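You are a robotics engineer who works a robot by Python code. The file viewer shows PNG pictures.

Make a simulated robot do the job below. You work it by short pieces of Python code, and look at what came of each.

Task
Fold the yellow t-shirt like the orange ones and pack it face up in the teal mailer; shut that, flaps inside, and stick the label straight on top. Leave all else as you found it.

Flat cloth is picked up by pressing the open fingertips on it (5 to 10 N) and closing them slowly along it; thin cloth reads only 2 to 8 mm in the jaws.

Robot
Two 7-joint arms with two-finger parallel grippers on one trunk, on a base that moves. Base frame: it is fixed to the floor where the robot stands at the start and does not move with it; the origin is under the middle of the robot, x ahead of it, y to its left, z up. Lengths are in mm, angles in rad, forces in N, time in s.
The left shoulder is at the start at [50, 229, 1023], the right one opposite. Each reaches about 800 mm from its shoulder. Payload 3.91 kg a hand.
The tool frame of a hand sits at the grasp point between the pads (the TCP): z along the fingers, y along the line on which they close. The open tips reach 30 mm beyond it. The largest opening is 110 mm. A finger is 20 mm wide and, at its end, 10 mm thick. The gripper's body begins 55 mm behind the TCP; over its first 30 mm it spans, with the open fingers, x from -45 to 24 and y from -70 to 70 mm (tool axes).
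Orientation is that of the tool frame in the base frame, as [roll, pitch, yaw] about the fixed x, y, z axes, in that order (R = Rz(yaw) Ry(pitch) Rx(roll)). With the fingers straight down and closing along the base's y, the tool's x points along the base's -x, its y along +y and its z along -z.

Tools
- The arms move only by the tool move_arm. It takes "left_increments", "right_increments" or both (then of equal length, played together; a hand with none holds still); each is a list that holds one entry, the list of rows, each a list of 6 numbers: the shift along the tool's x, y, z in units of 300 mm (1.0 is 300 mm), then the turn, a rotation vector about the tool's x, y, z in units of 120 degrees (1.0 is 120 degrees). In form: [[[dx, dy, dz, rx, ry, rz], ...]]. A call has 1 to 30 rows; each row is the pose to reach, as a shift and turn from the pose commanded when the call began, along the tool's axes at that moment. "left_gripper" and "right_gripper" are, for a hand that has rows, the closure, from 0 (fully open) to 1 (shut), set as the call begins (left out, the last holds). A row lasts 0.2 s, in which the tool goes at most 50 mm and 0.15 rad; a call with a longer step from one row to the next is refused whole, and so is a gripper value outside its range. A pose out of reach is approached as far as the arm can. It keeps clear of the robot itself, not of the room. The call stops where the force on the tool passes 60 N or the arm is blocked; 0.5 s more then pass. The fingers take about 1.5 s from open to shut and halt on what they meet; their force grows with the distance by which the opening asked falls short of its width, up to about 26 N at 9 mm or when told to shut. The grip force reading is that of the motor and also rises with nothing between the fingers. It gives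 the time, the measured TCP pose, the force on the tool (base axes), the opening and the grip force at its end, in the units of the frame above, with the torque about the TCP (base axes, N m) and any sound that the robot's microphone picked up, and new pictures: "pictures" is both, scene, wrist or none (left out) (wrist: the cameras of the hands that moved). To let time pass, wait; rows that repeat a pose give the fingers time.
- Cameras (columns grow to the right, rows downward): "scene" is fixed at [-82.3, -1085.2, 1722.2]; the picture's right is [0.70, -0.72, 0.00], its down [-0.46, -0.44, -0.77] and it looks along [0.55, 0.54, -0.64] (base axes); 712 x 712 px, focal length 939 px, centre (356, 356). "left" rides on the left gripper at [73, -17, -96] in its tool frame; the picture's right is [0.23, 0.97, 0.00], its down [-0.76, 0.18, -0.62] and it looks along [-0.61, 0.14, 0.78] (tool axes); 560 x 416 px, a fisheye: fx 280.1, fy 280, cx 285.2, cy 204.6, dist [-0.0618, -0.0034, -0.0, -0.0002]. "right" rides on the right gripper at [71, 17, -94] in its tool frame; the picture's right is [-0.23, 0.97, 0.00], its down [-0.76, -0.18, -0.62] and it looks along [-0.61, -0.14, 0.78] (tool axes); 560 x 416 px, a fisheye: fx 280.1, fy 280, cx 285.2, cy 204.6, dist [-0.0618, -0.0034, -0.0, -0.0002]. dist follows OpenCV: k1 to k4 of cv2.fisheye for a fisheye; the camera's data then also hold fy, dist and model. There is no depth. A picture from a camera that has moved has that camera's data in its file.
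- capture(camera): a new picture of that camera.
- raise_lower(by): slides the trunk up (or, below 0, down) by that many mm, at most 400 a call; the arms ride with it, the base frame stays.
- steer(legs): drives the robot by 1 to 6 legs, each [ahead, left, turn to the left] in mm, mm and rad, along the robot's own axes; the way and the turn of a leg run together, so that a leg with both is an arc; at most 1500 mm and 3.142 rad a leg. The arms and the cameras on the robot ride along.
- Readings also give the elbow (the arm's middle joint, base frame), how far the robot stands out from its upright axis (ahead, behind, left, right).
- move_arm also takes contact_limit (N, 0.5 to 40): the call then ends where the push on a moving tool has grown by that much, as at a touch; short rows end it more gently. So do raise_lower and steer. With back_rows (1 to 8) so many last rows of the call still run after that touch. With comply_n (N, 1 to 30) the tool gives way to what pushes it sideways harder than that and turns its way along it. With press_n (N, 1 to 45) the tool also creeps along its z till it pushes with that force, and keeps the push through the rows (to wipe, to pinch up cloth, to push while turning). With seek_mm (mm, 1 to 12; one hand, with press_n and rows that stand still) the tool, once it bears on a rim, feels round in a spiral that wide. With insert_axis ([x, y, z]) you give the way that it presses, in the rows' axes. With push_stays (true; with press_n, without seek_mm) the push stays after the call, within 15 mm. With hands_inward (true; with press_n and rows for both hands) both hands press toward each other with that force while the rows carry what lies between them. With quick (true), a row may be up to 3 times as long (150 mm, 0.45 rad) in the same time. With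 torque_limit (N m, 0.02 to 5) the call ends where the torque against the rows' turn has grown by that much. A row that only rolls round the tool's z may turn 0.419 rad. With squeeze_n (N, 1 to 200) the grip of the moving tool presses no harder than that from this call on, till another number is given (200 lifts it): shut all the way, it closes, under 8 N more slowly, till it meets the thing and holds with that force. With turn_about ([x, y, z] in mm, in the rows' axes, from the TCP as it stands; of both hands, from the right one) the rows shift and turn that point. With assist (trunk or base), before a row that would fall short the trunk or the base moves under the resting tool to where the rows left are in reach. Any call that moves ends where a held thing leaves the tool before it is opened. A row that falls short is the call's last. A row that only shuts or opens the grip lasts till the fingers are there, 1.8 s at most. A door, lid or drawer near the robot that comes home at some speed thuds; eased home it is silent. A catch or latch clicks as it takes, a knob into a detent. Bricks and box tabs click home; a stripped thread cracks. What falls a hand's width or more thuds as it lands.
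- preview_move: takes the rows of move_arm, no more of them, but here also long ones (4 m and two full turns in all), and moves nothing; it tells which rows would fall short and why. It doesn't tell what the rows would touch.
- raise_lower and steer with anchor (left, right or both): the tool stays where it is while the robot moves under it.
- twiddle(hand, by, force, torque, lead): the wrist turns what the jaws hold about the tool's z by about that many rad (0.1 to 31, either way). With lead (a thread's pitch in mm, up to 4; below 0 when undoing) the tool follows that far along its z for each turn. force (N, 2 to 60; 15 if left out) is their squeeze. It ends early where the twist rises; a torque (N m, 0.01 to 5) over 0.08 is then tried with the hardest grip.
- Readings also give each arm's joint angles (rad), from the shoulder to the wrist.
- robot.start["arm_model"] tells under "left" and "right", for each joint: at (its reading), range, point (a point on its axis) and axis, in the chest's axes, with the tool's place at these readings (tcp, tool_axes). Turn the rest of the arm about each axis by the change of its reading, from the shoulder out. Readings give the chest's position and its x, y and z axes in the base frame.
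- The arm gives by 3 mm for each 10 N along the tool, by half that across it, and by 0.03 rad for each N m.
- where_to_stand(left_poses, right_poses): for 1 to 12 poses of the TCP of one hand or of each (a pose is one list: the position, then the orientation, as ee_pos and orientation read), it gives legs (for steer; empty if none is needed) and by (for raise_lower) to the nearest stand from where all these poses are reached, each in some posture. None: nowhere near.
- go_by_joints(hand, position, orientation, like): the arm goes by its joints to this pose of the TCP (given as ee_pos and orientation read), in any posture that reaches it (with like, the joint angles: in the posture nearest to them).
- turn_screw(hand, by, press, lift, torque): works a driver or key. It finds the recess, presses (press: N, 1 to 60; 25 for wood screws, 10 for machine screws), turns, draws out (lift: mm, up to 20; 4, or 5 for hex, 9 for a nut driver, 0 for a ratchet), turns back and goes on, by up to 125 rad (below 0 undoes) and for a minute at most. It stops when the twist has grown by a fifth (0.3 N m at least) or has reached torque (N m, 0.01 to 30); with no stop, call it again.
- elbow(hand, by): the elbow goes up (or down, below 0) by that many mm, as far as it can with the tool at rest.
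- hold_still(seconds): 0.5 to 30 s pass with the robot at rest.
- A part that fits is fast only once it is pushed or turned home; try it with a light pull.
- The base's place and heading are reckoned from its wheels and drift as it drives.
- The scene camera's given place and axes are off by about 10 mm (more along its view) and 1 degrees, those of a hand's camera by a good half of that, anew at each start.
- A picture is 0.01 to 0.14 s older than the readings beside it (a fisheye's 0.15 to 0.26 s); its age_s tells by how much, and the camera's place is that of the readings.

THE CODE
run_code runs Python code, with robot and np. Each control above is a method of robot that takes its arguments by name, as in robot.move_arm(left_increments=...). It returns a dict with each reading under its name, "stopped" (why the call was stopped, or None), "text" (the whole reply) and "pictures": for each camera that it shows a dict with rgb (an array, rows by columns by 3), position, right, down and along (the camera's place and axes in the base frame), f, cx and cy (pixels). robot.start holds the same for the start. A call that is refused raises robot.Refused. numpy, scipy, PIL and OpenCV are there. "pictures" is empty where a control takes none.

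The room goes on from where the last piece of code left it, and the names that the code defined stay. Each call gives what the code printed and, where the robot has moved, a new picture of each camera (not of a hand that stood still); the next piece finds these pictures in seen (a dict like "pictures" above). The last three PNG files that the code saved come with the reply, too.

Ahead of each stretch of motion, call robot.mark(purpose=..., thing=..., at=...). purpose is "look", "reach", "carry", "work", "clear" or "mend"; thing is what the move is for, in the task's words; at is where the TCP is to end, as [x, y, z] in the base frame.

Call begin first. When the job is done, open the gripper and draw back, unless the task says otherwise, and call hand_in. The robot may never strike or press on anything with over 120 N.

Request:
begin()

```text
The code runs in /workdir/runs/start0.
clock: 0.0
left_ee_pos: [418.9, -44.7, 969.9]
left_orientation: [-3.135, 0.006, -3.141]
left_ft_force: [0.0, 0.0, 0.0]
left_ft_torque: [0.0, 0.0, 0.0]
left_gripper_width: 110.0
left_grip_force: 0.0
left_joint angles: [1.855, 0.115, -1.484, 1.48, 1.84, -1.705, 1.395]
left_elbow: [347.0, 244.8, 1112.0]
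right_ee_pos: [324.1, -477.9, 932.8]
right_orientation: [3.135, -0.007, -3.142]
right_ft_force: [0.0, 0.0, 0.0]
right_ft_torque: [0.0, 0.0, 0.0]
right_gripper_width: 110.0
right_grip_force: 0.1
right_joint angles: [0.358, 1.972, -0.332, 1.909, 1.951, -1.501, 0.187]
right_elbow: [27.0, -517.1, 1138.0]
trunk travel left (down, up): [-243.0, 260.0]
robot x, y, heading: [-0.2, -0.6, 0.001]
stands out: [460.0, 300.0, 300.0, 580.0]
chest position: [0.1, 0.0, 1023.3]
chest axes: [[1.0, 0.0, 0.0], [0.0, 1.0, 0.0], [0.0, 0.0, 1.0]]
at 0 s; pictures: scene, right, left
```

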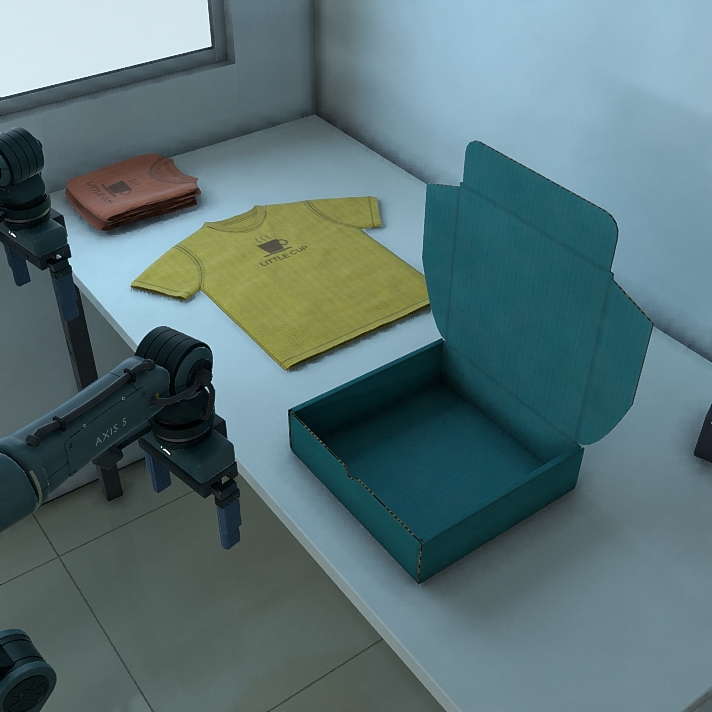

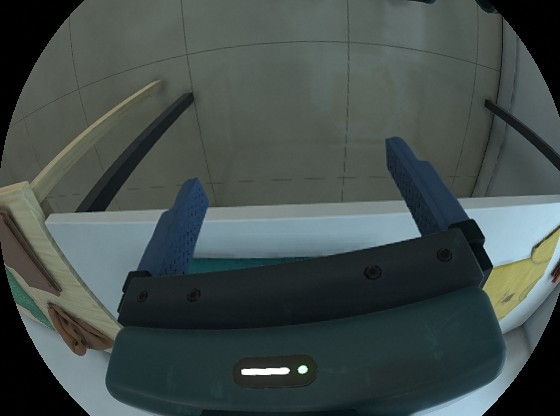

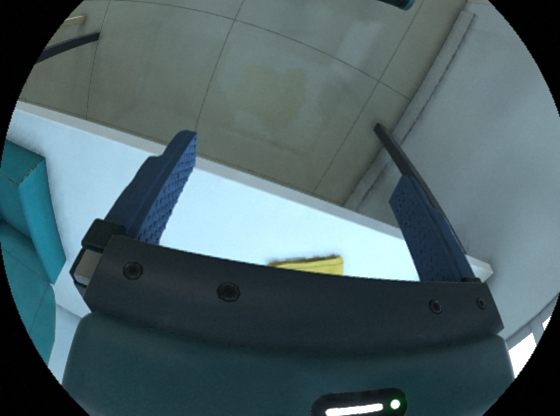

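```python
import numpy as np, cv2
from PIL import Image
s=robot.start
print(s.keys())
for k,v in s['pictures'].items():
    print(k,{a:(b if a!='rgb' else b.shape) for a,b in v.items()})
print(s['arm_model'])
im=Image.fromarray(s['pictures']['scene']['rgb'])
im.resize((1424,1424),Image.LANCZOS).save('a.png')
im.crop((40,120,460,400)).resize((1680,1120),Image.LANCZOS).save('b.png')
```

```text
dict_keys(['stopped', 'text', 'clock', 'left_ee_pos', 'left_orientation', 'left_ft_force', 'left_ft_torque', 'left_gripper_width', 'left_grip_force', 'left_joint angles', 'left_elbow', 'right_ee_pos', 'right_orientation', 'right_ft_force', 'right_ft_torque', 'right_gripper_width', 'right_grip_force', 'right_joint angles', 'right_elbow', 'trunk travel left (down, up)', 'robot x, y, heading', 'stands out', 'chest position', 'chest axes', 'pictures', 'arm_model'])
scene {'position': array([  -82.3, -1085.2,  1722.2]), 'right': array([ 0.6957, -0.7184,  0.    ]), 'down': array([-0.4572, -0.4428, -0.7713]), 'along': array([ 0.5541,  0.5366, -0.6365]), 'f': 939.2, 'cx': 356.0, 'cy': 356.0, 'age_s': 0.107, 'rgb': (712, 712, 3)}
right {'position': array([ 254. , -462.2, 1027.4]), 'right': array([0.2281, 0.9737, 0.0068]), 'down': array([ 0.7648, -0.1835,  0.6176]), 'along': array([ 0.6026, -0.1357, -0.7865]), 'f': 280.1, 'cx': 285.2, 'cy': 204.6, 'fy': 280.0, 'dist': array([-0.0618, -0.0034, -0.    , -0.0002]), 'model': 'fisheye', 'age_s': 0.225, 'rgb': (416, 560, 3)}
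left {'position': array([ 345.8,  -61.4, 1064.2]), 'right': array([-0.2264,  0.974 , -0.0076]), 'down': array([0.758 , 0.181 , 0.6266]), 'along': array([ 0.6117,  0.1361, -0.7793]), 'f': 280.1, 'cx': 285.2, 'cy': 204.6, 'fy': 280.0, 'dist': array([-0.0618, -0.0034, -0.    , -0.0002]), 'model': 'fisheye', 'age_s': 0.195, 'rgb': (416, 560, 3)}
{'left': {'at': [1.85528, 0.11572, -1.48336, 1.47952, 1.83975, -1.70466, 1.39504], 'range': [[-1.15192, 2.96706], [-0.40143, 2.56563], [-2.56563, 2.56563], [0.03491, 2.51327], [-2.86234, 2.86234], [-2.00713, 2.00713], [-3.00197, 3.00197]], 'point': [[50.0, 164.6, 0.0], [50.0, 229.0, 0.0], [138.7, 239.7, 25.9], [347.3, 245.0, 88.8], [382.7, 155.5, 107.6], [417.9, -43.3, 136.4], [418.1, -43.7, 81.4]], 'axis': [[0.0, -1.0, 0.0], [-0.2807, 0.0, 0.9598], [-0.9534, -0.1155, -0.2788], [0.2893, -0.0868, -0.9533], [-0.1725, 0.9748, -0.1411], [-0.9846, -0.1748, -0.0041], [-0.0053, 0.0068, 1.0]], 'slides': [False, False, False, False, False, False, False], 'tcp': [418.9, -44.6, -53.6], 'tool_axes': [[-1.0, 0.0, -0.0053], [0.0, 1.0, -0.0068], [0.0053, -0.0068, -1.0]]}, 'right': {'at': [0.35779, 1.9724, -0.33196, 1.90922, 1.9511, -1.50098, 0.18675], 'range': [[-1.15192, 2.96706], [-0.40143, 2.56563], [-2.56563, 2.56563], [0.03491, 2.51327], [-2.86234, 2.86234], [-2.00713, 2.00713], [-3.00197, 3.00197]], 'point': [[50.0, -164.6, 0.0], [50.0, -229.0, 0.0], [37.3, -314.6, 34.0], [27.4, -516.9, 114.5], [125.4, -517.3, 114.6], [325.3, -479.4, 99.4], [325.0, -479.0, 44.4]], 'axis': [[0.0, -1.0, 0.0], [-0.9367, 0.0, -0.3501], [-0.1368, -0.9205, 0.3661], [0.0005, 0.3695, 0.9292], [0.9798, 0.1855, -0.0743], [0.1854, -0.9826, -0.0088], [-0.0062, 0.0078, -1.0]], 'slides': [False, False, False, False, False, False, False], 'tcp': [324.2, -478.0, -90.6], 'tool_axes':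 [[-1.0, 0.0003, 0.0062], [0.0003, 1.0, 0.0078], [-0.0062, 0.0078, -1.0]]}}
at 0 s; pictures: a.png, b.png
```

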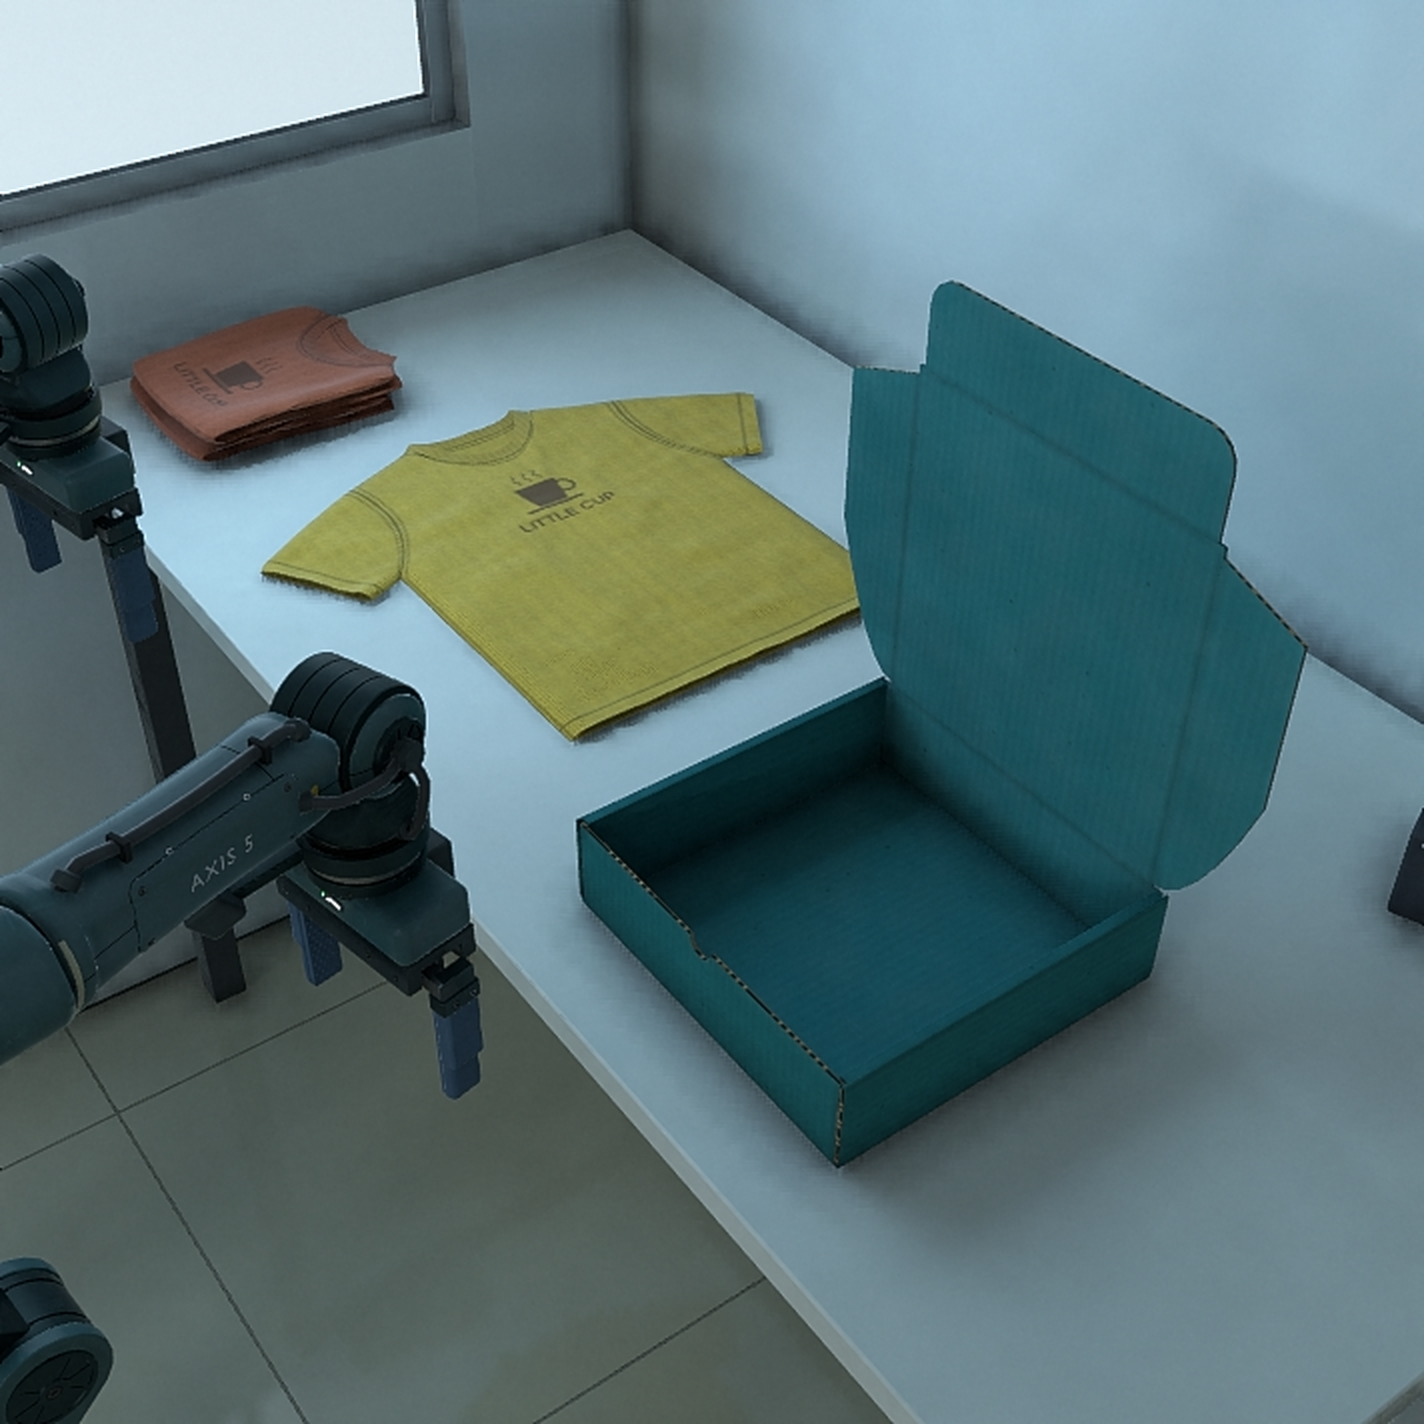

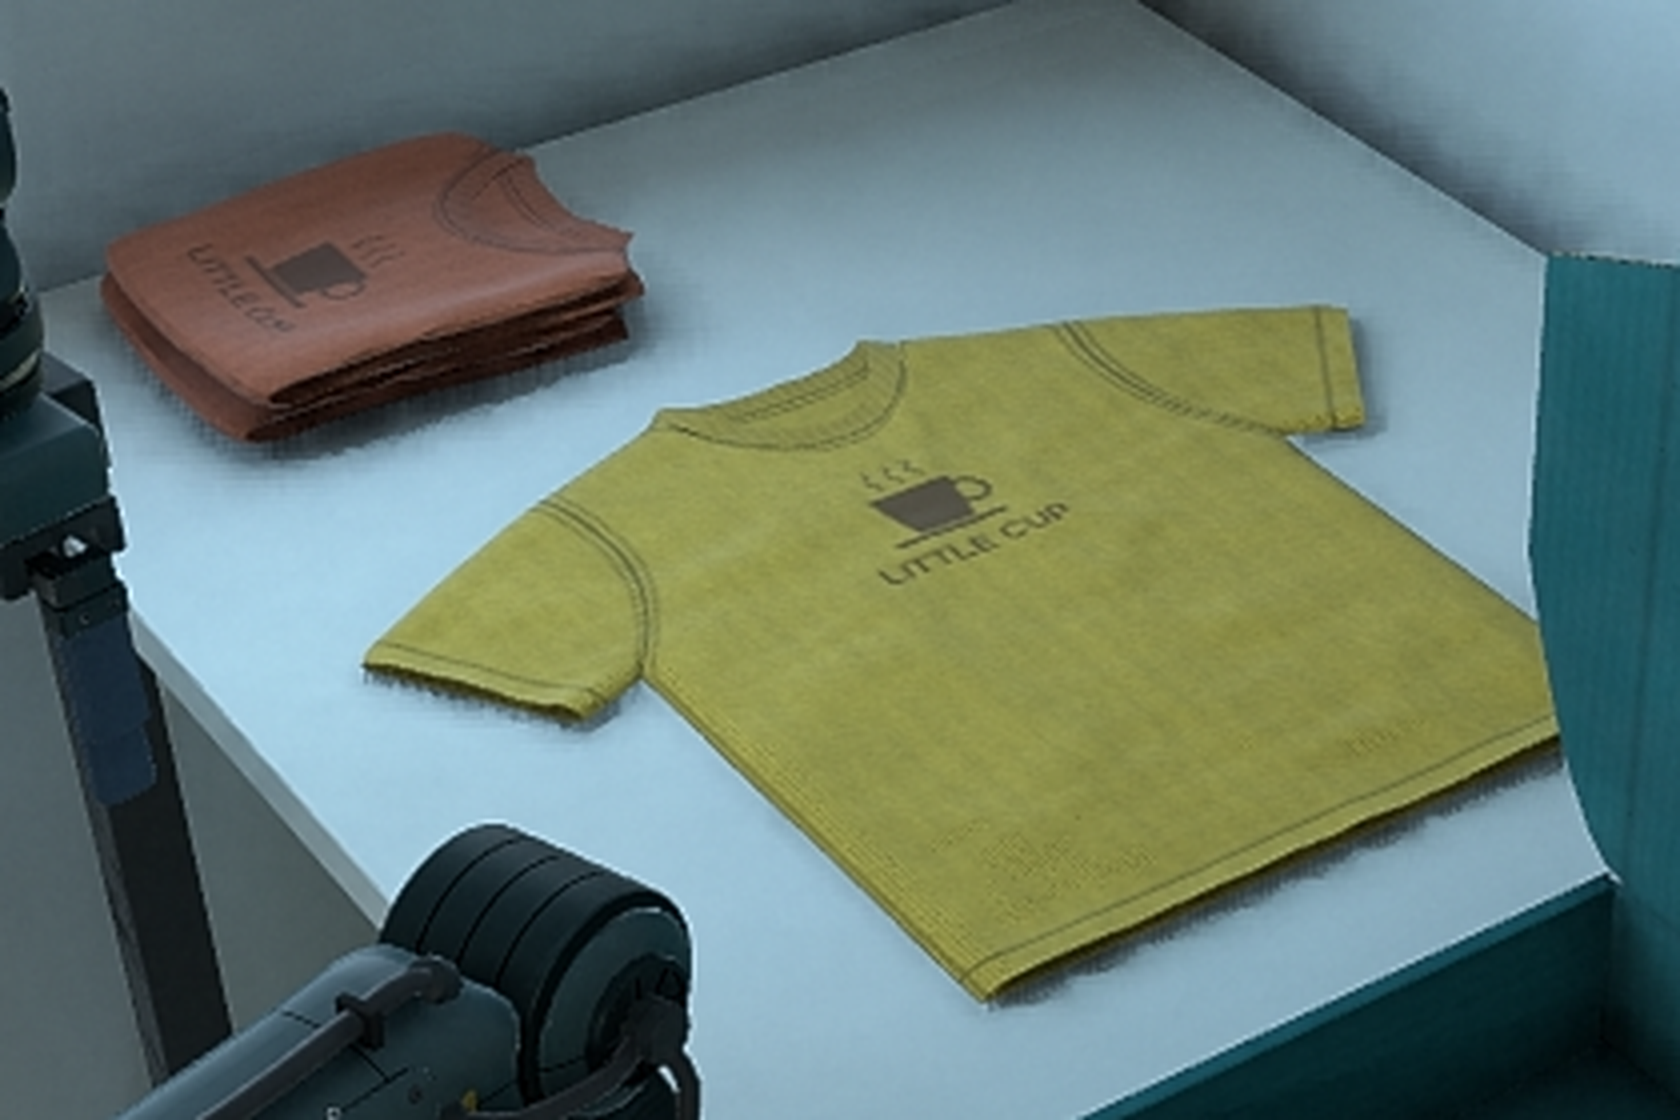

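```python
from scipy.spatial.transform import Rotation as Rot
from scipy.optimize import least_squares
from PIL import ImageDraw
def ray(c,u,v):
    x=(u-c['cx'])/c['f']; y=(v-c['cy'])/c.get('fy',c['f'])
    if c.get('model')=='fisheye':
        td=np.hypot(x,y); k=c['dist']; t=td
        for _ in range(20):
            f=t*(1+k[0]*t**2+k[1]*t**4+k[2]*t**6+k[3]*t**8)-td
            df=1+3*k[0]*t**2+5*k[1]*t**4+7*k[2]*t**6+9*k[3]*t**8
            t-=f/df
        d=np.array([np.sin(t)*x/max(td,1e-9),np.sin(t)*y/max(td,1e-9),np.cos(t)])
    else:
        d=np.array([x,y,1.]); d/=np.linalg.norm(d)
    w=d[0]*np.array(c['right'])+d[1]*np.array(c['down'])+d[2]*np.array(c['along'])
    return w/np.linalg.norm(w)
def onz(c,u,v,z):
    d=ray(c,u,v); p=np.array(c['position']); return p+d*(z-p[2])/d[2]
def proj(c,P):
    P=np.asarray(P,float); q=P-np.array(c['position'])
    x=q@np.array(c['right']); y=q@np.array(c['down']); z=q@np.array(c['along'])
    if c.get('model')=='fisheye':
        r=np.hypot(x,y); t=np.arctan2(r,z); k=c['dist']
        td=t*(1+k[0]*t**2+k[1]*t**4+k[2]*t**6+k[3]*t**8)
        return np.stack([c['cx']+c['f']*td*x/np.maximum(r,1e-9),c['cy']+c['fy']*td*y/np.maximum(r,1e-9)],-1)
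    return np.stack([c['cx']+c['f']*x/z,c['cy']+c['f']*y/z],-1)
def tri(obs):
    A=np.zeros((3,3));b=np.zeros(3)
    for c,u,v in obs:
        d=ray(c,u,v);M=np.eye(3)-np.outer(d,d);A+=M;b+=M@np.array(c['position'])
    P=np.linalg.solve(A,b)
    return P,[np.round(proj(c,P)-[u,v],1) for c,u,v in obs]
def ortho(c,z,xr,yr,sc=2,grid=50,gain=1.0):
    # top view: up = +x, left = +y
    xs=np.arange(xr[1],xr[0],-1/sc); ys=np.arange(yr[1],yr[0],-1/sc)
    X,Y=np.meshgrid(xs,ys,indexing='ij')
    uv=proj(c,np.stack([X,Y,np.full_like(X,z)],-1)).astype(np.float32)
    o=cv2.remap(c['rgb'],uv[...,0],uv[...,1],cv2.INTER_CUBIC)
    o=np.clip(o.astype(float)*gain,0,255).astype(np.uint8)
    im=Image.fromarray(o); d=ImageDraw.Draw(im,'RGBA')
    if grid:
        for x in range(int(np.ceil(xr[0]/grid)*grid),int(xr[1]),grid):
            r=(xr[1]-x)*sc; d.line([(0,r),(im.width,r)],fill=(255,0,0,70)); d.text((2,r),str(x),fill=(255,0,0,255))
        for y in range(int(np.ceil(yr[0]/grid)*grid),int(yr[1]),grid):
            r=(yr[1]-y)*sc; d.line([(r,0),(r,im.height)],fill=(255,0,0,70)); d.text((r+2,2),str(y),fill=(255,0,0,255))
    return im
def zoom(c,box,k=4,gain=1.0,step=20,gamma=1.0):
    a=(np.clip(c['rgb'].astype(float)*gain/255,0,1)**gamma*255).astype(np.uint8)
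    im=Image.fromarray(a).crop(box); im=im.resize((im.width*k,im.height*k),Image.BICUBIC)
    d=ImageDraw.Draw(im,'RGBA')
    if step:
        for u in range(int(np.ceil(box[0]/step)*step),box[2],step):
            x=(u-box[0]+.5)*k; d.line([(x,0),(x,8)],fill=(255,0,0,255)); d.text((x+2,8),str(u),fill=(255,0,0,255))
            for v in range(int(np.ceil(box[1]/step)*step),box[3],step):
                y=(v-box[1]+.5)*k; d.ellipse([x-1,y-1,x+1,y+1],fill=(255,0,0,200))
        for v in range(int(np.ceil(box[1]/step)*step),box[3],step):
            y=(v-box[1]+.5)*k; d.line([(0,y),(8,y)],fill=(255,0,0,255)); d.text((10,y-4),str(v),fill=(255,0,0,255))
    return im
P0=s['pictures']
zoom(P0['right'],(0,0,560,416),3,gamma=0.7).save('a.png')
zoom(P0['left'],(0,0,560,416),3).save('b.png')
zoom(P0['scene'],(270,120,712,600),3,gamma=0.6).save('c.png')
```

```text
at 0 s; pictures: a.png, b.png, c.png
```

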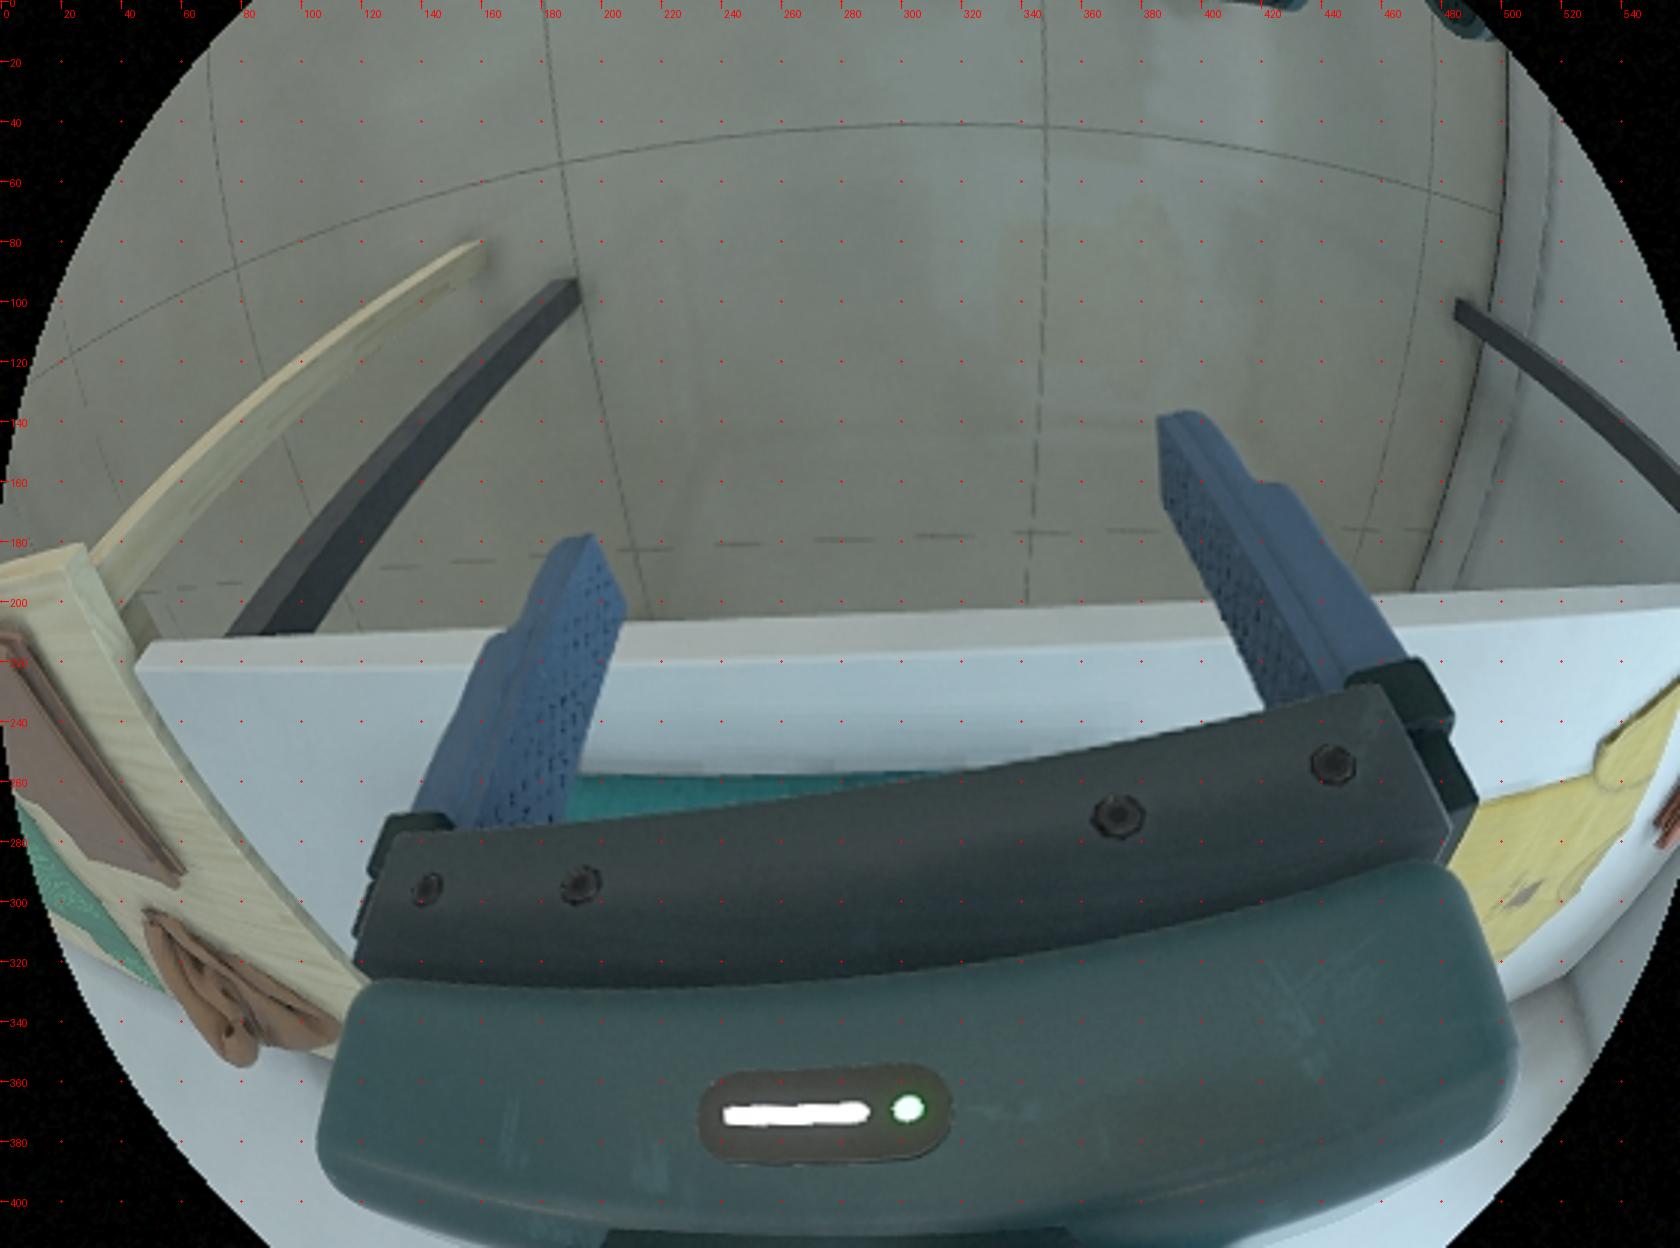

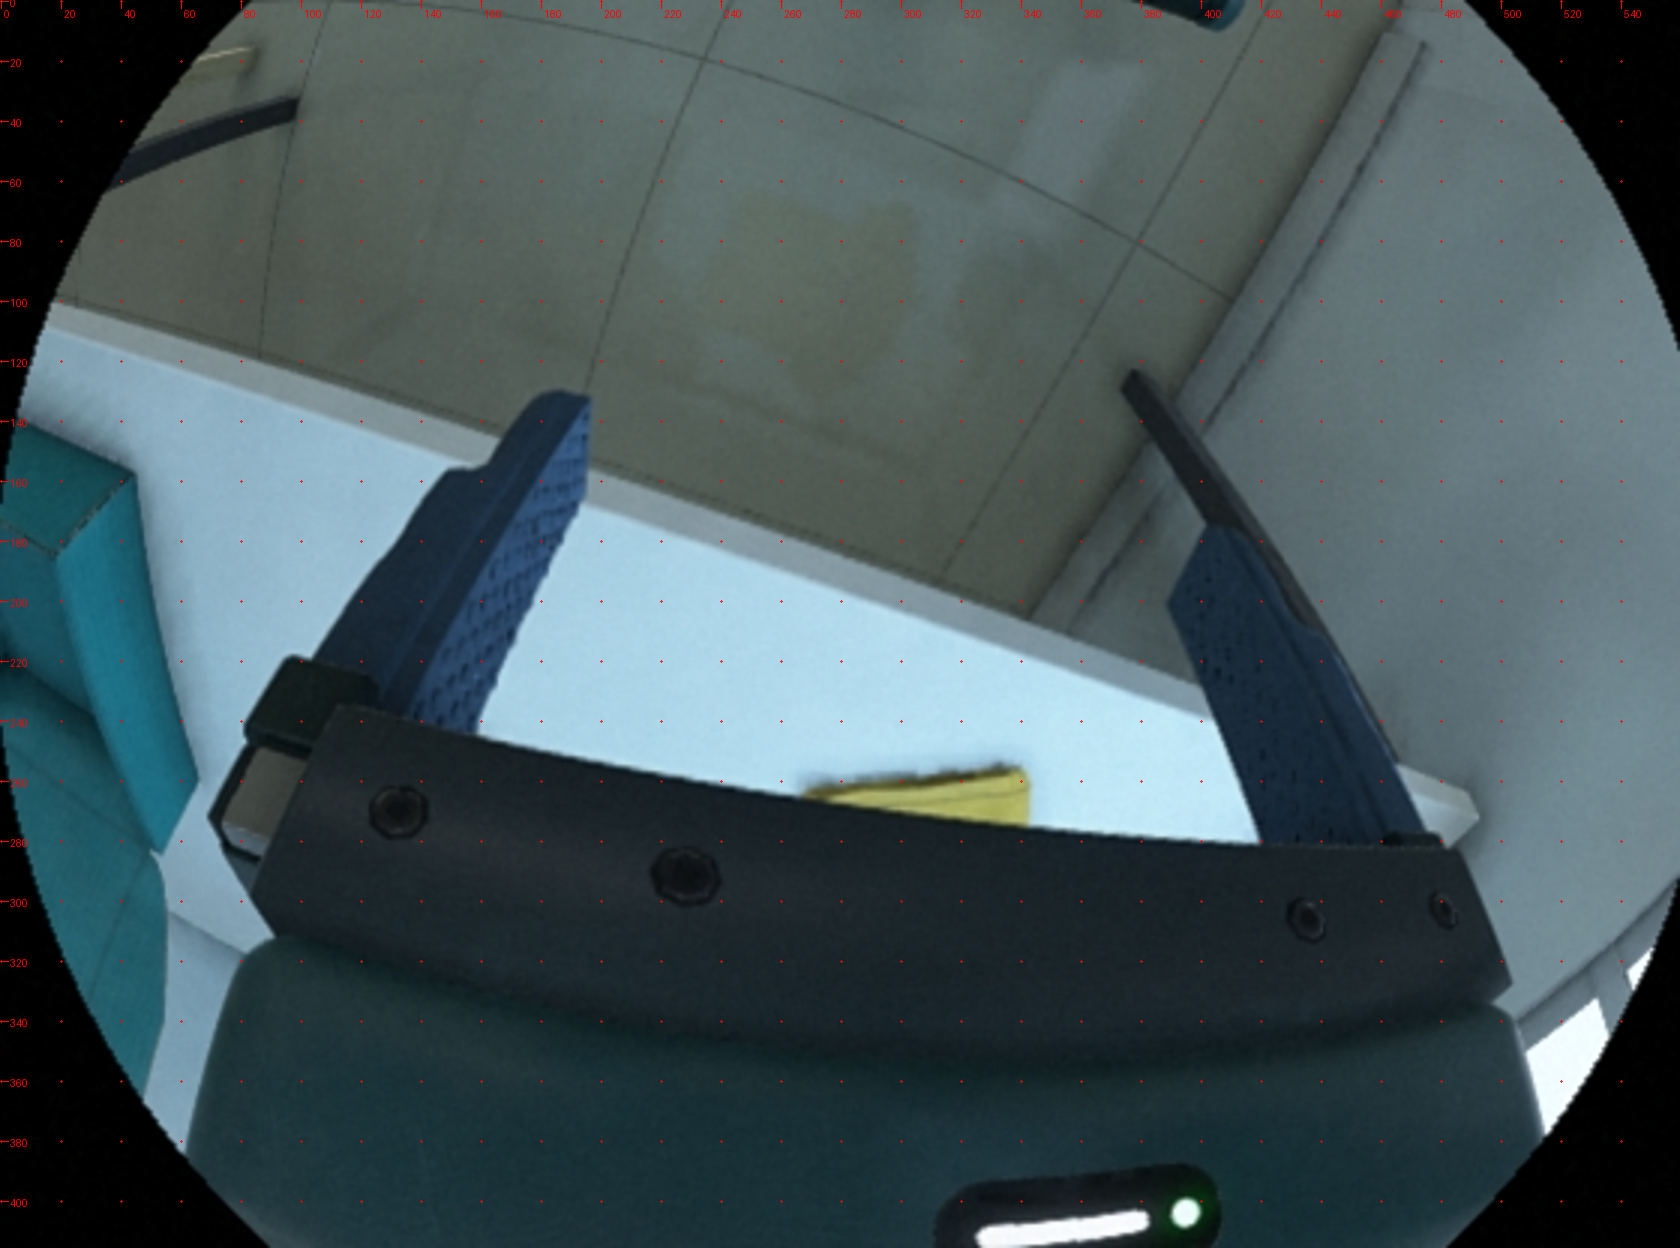

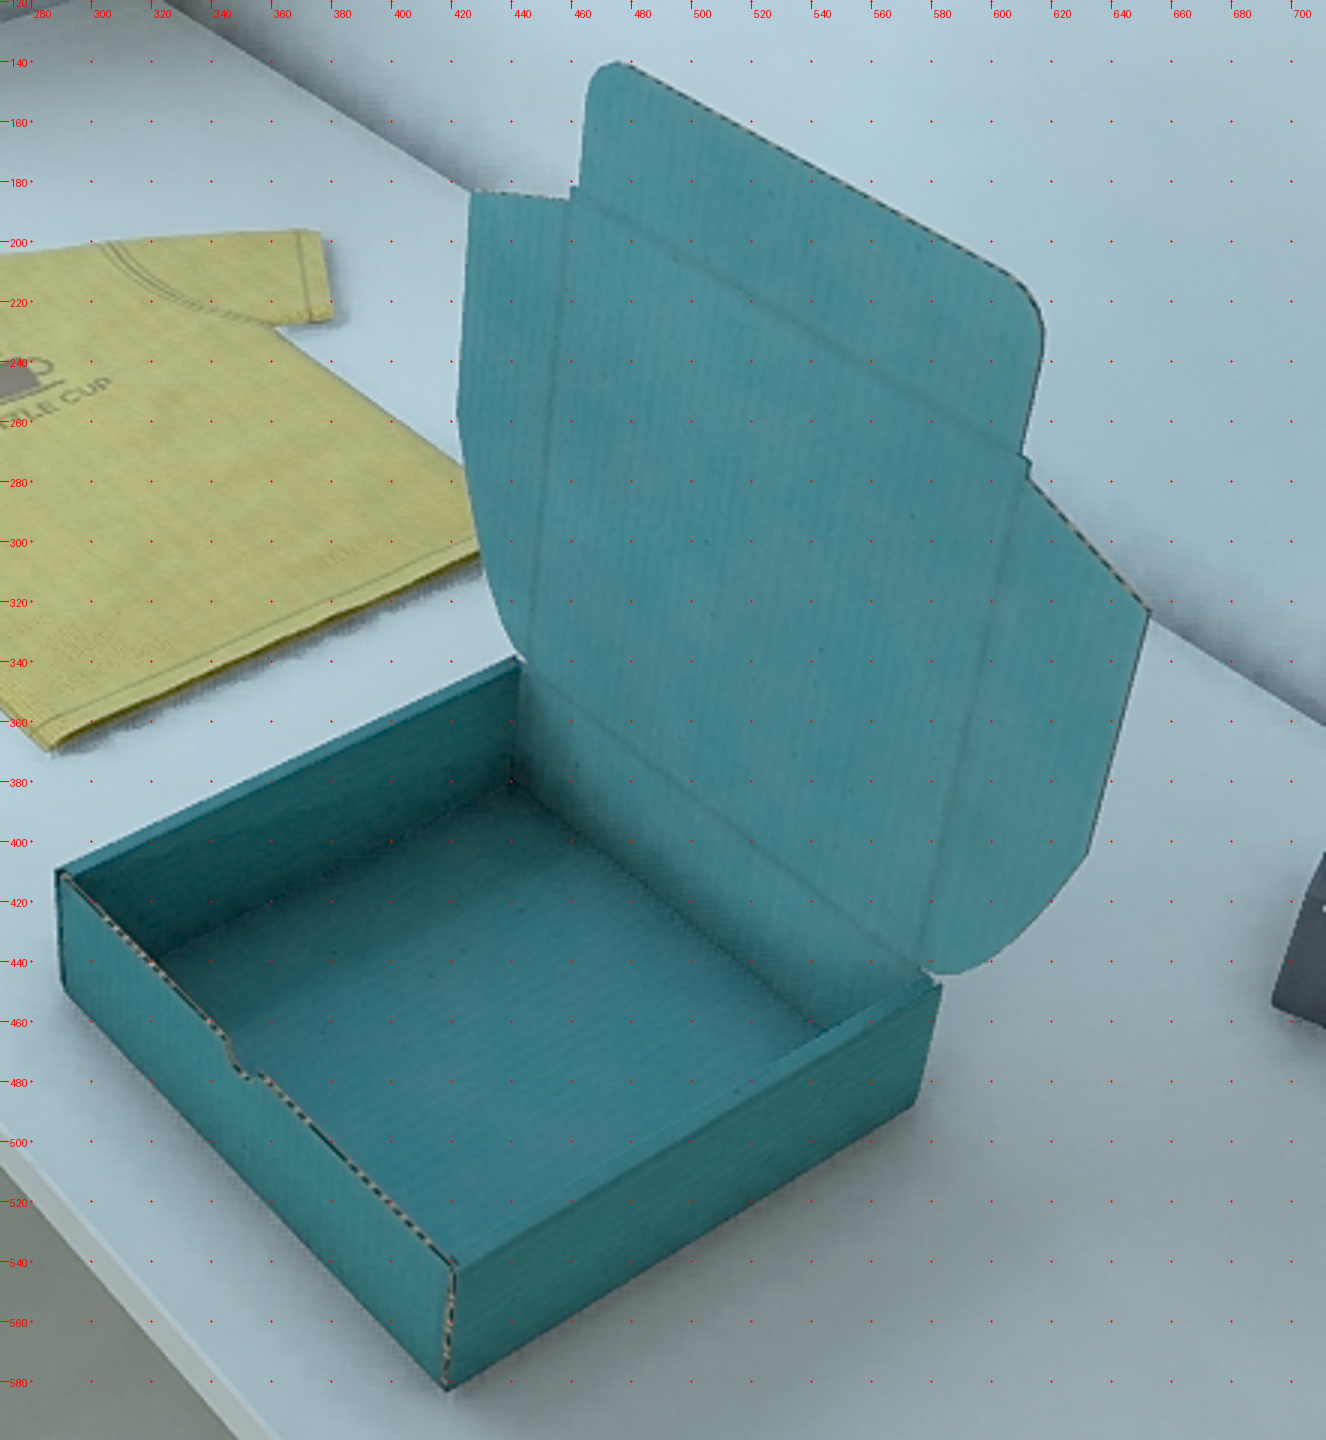

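```python
S=P0['scene'];L=P0['left'];R=P0['right']
print('box FL bottom',tri([(S,291,449),(L,44.5,157)]))
print('box FL top',tri([(S,288.5,410),(L,18.5,184)]))
print('box BL top',tri([(S,442,339),(L,54,284)]))
print('sleeve',tri([(S,131,287),(L,340,255.5)]))
for z in (720,740,750,760):
    print(z,[np.round(onz(L,u,v,z)) for u,v in [(17,109),(196,167),(404,240),(492,272)]],[np.round(onz(R,u,v,z)) for u,v in [(45,223),(300,219),(559,203)]],[np.round(onz(S,u,v,z)) for u,v in [(80,285),(270,496),(458,710),(316,115),(711,361)]])
```

```text
box FL bottom (array([ 526.16027447, -381.2576086 ,  805.72434322]), [array([ 5.4, -8.4]), array([ 1.3, -9.2])])
box FL top (array([ 525.33246782, -379.07830596,  876.85333935]), [array([ 4.2, -7.9]), array([ 0.8, -9. ])])
box BL top (array([ 780.67911229, -426.47815703,  876.60678538]), [array([ 1.2, -6.3]), array([-0.5, -4.7])])
sleeve (array([569.53877445,  54.59682066, 840.80997489]), [array([ 1.3, -6.3]), array([-1.2, -8.6])])
720 [array([ 499., -589.,  720.]), array([ 577., -147.,  720.]), array([648., 240., 720.]), array([719., 629., 720.])] [array([  415., -1048.,   720.]), array([ 521., -500.,  720.]), array([646., 161., 720.])] [array([584., 269., 720.]), array([ 481., -370.,  720.]), array([ 412., -770.,  720.]), array([1384.,  471.,  720.]), array([1192., -674.,  720.])]
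740 [array([ 491., -558.,  740.]), array([ 563., -142.,  740.]), array([630., 222., 740.]), array([698., 589., 740.])] [array([  405., -1009.,   740.]), array([ 503., -498.,  740.]), array([621., 120., 740.])] [array([570., 242., 740.]), array([ 470., -384.,  740.]), array([ 402., -776.,  740.]), array([1355.,  439.,  740.]), array([1167., -682.,  740.])]
750 [array([ 486., -543.,  750.]), array([ 557., -140.,  750.]), array([622., 214., 750.]), array([687., 569., 750.])] [array([ 400., -990.,  750.]), array([ 495., -497.,  750.]), array([608., 100., 750.])] [array([564., 228., 750.]), array([ 464., -391.,  750.]), array([ 397., -779.,  750.]), array([1340.,  424.,  750.]), array([1154., -687.,  750.])]
760 [array([ 482., -528.,  760.]), array([ 550., -137.,  760.]), array([613., 205., 760.]), array([676., 549., 760.])] [array([ 394., -971.,  760.]), array([ 486., -495.,  760.]), array([595.,  80., 760.])] [array([557., 215., 760.]), array([ 458., -398.,  760.]), array([ 392., -783.,  760.]), array([1326.,  408.,  760.]), array([1141., -691.,  760.])]
at 0 s; pictures: none, as the robot has not moved
```

```python
def pose(r,h): return np.array(r[h+'_ee_pos'],float), Rot.from_euler('xyz',r[h+'_orientation']).as_matrix()
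def fingerbox(p,Rm,w):
    out=[]
    for sg in (-1,1):
        out.append([p+Rm@np.array([x,sg*y,30]) for x,y in [(-10,w/2),(10,w/2),(10,w/2+10),(-10,w/2+10)]])
    return np.array(out)
def overlay(c,box,k,polys,gamma=0.7,step=20):
    im=zoom(c,box,k,gamma=gamma,step=step); d=ImageDraw.Draw(im)
    for poly in polys:
        uv=(proj(c,np.array(poly))-[box[0]-.5,box[1]-.5])*k
        d.line([tuple(a) for a in uv]+[tuple(uv[0])],fill=(255,255,0))
    return im
fl=fingerbox(*pose(s,'left'),110); fr=fingerbox(*pose(s,'right'),110)
overlay(S,(0,400,280,712),5,list(fr)).save('a.png')
overlay(S,(0,180,220,340),7,list(fl)).save('b.png')
a=overlay(L,(0,0,560,416),2,list(fl)); b=overlay(R,(0,0,560,416),2,list(fr))
im=Image.new('RGB',(1120,1664)); im.paste(a,(0,0)); im.paste(b,(0,832)); im.save('c.png')
```

```text
at 0 s; pictures: a.png, b.png, c.png
```

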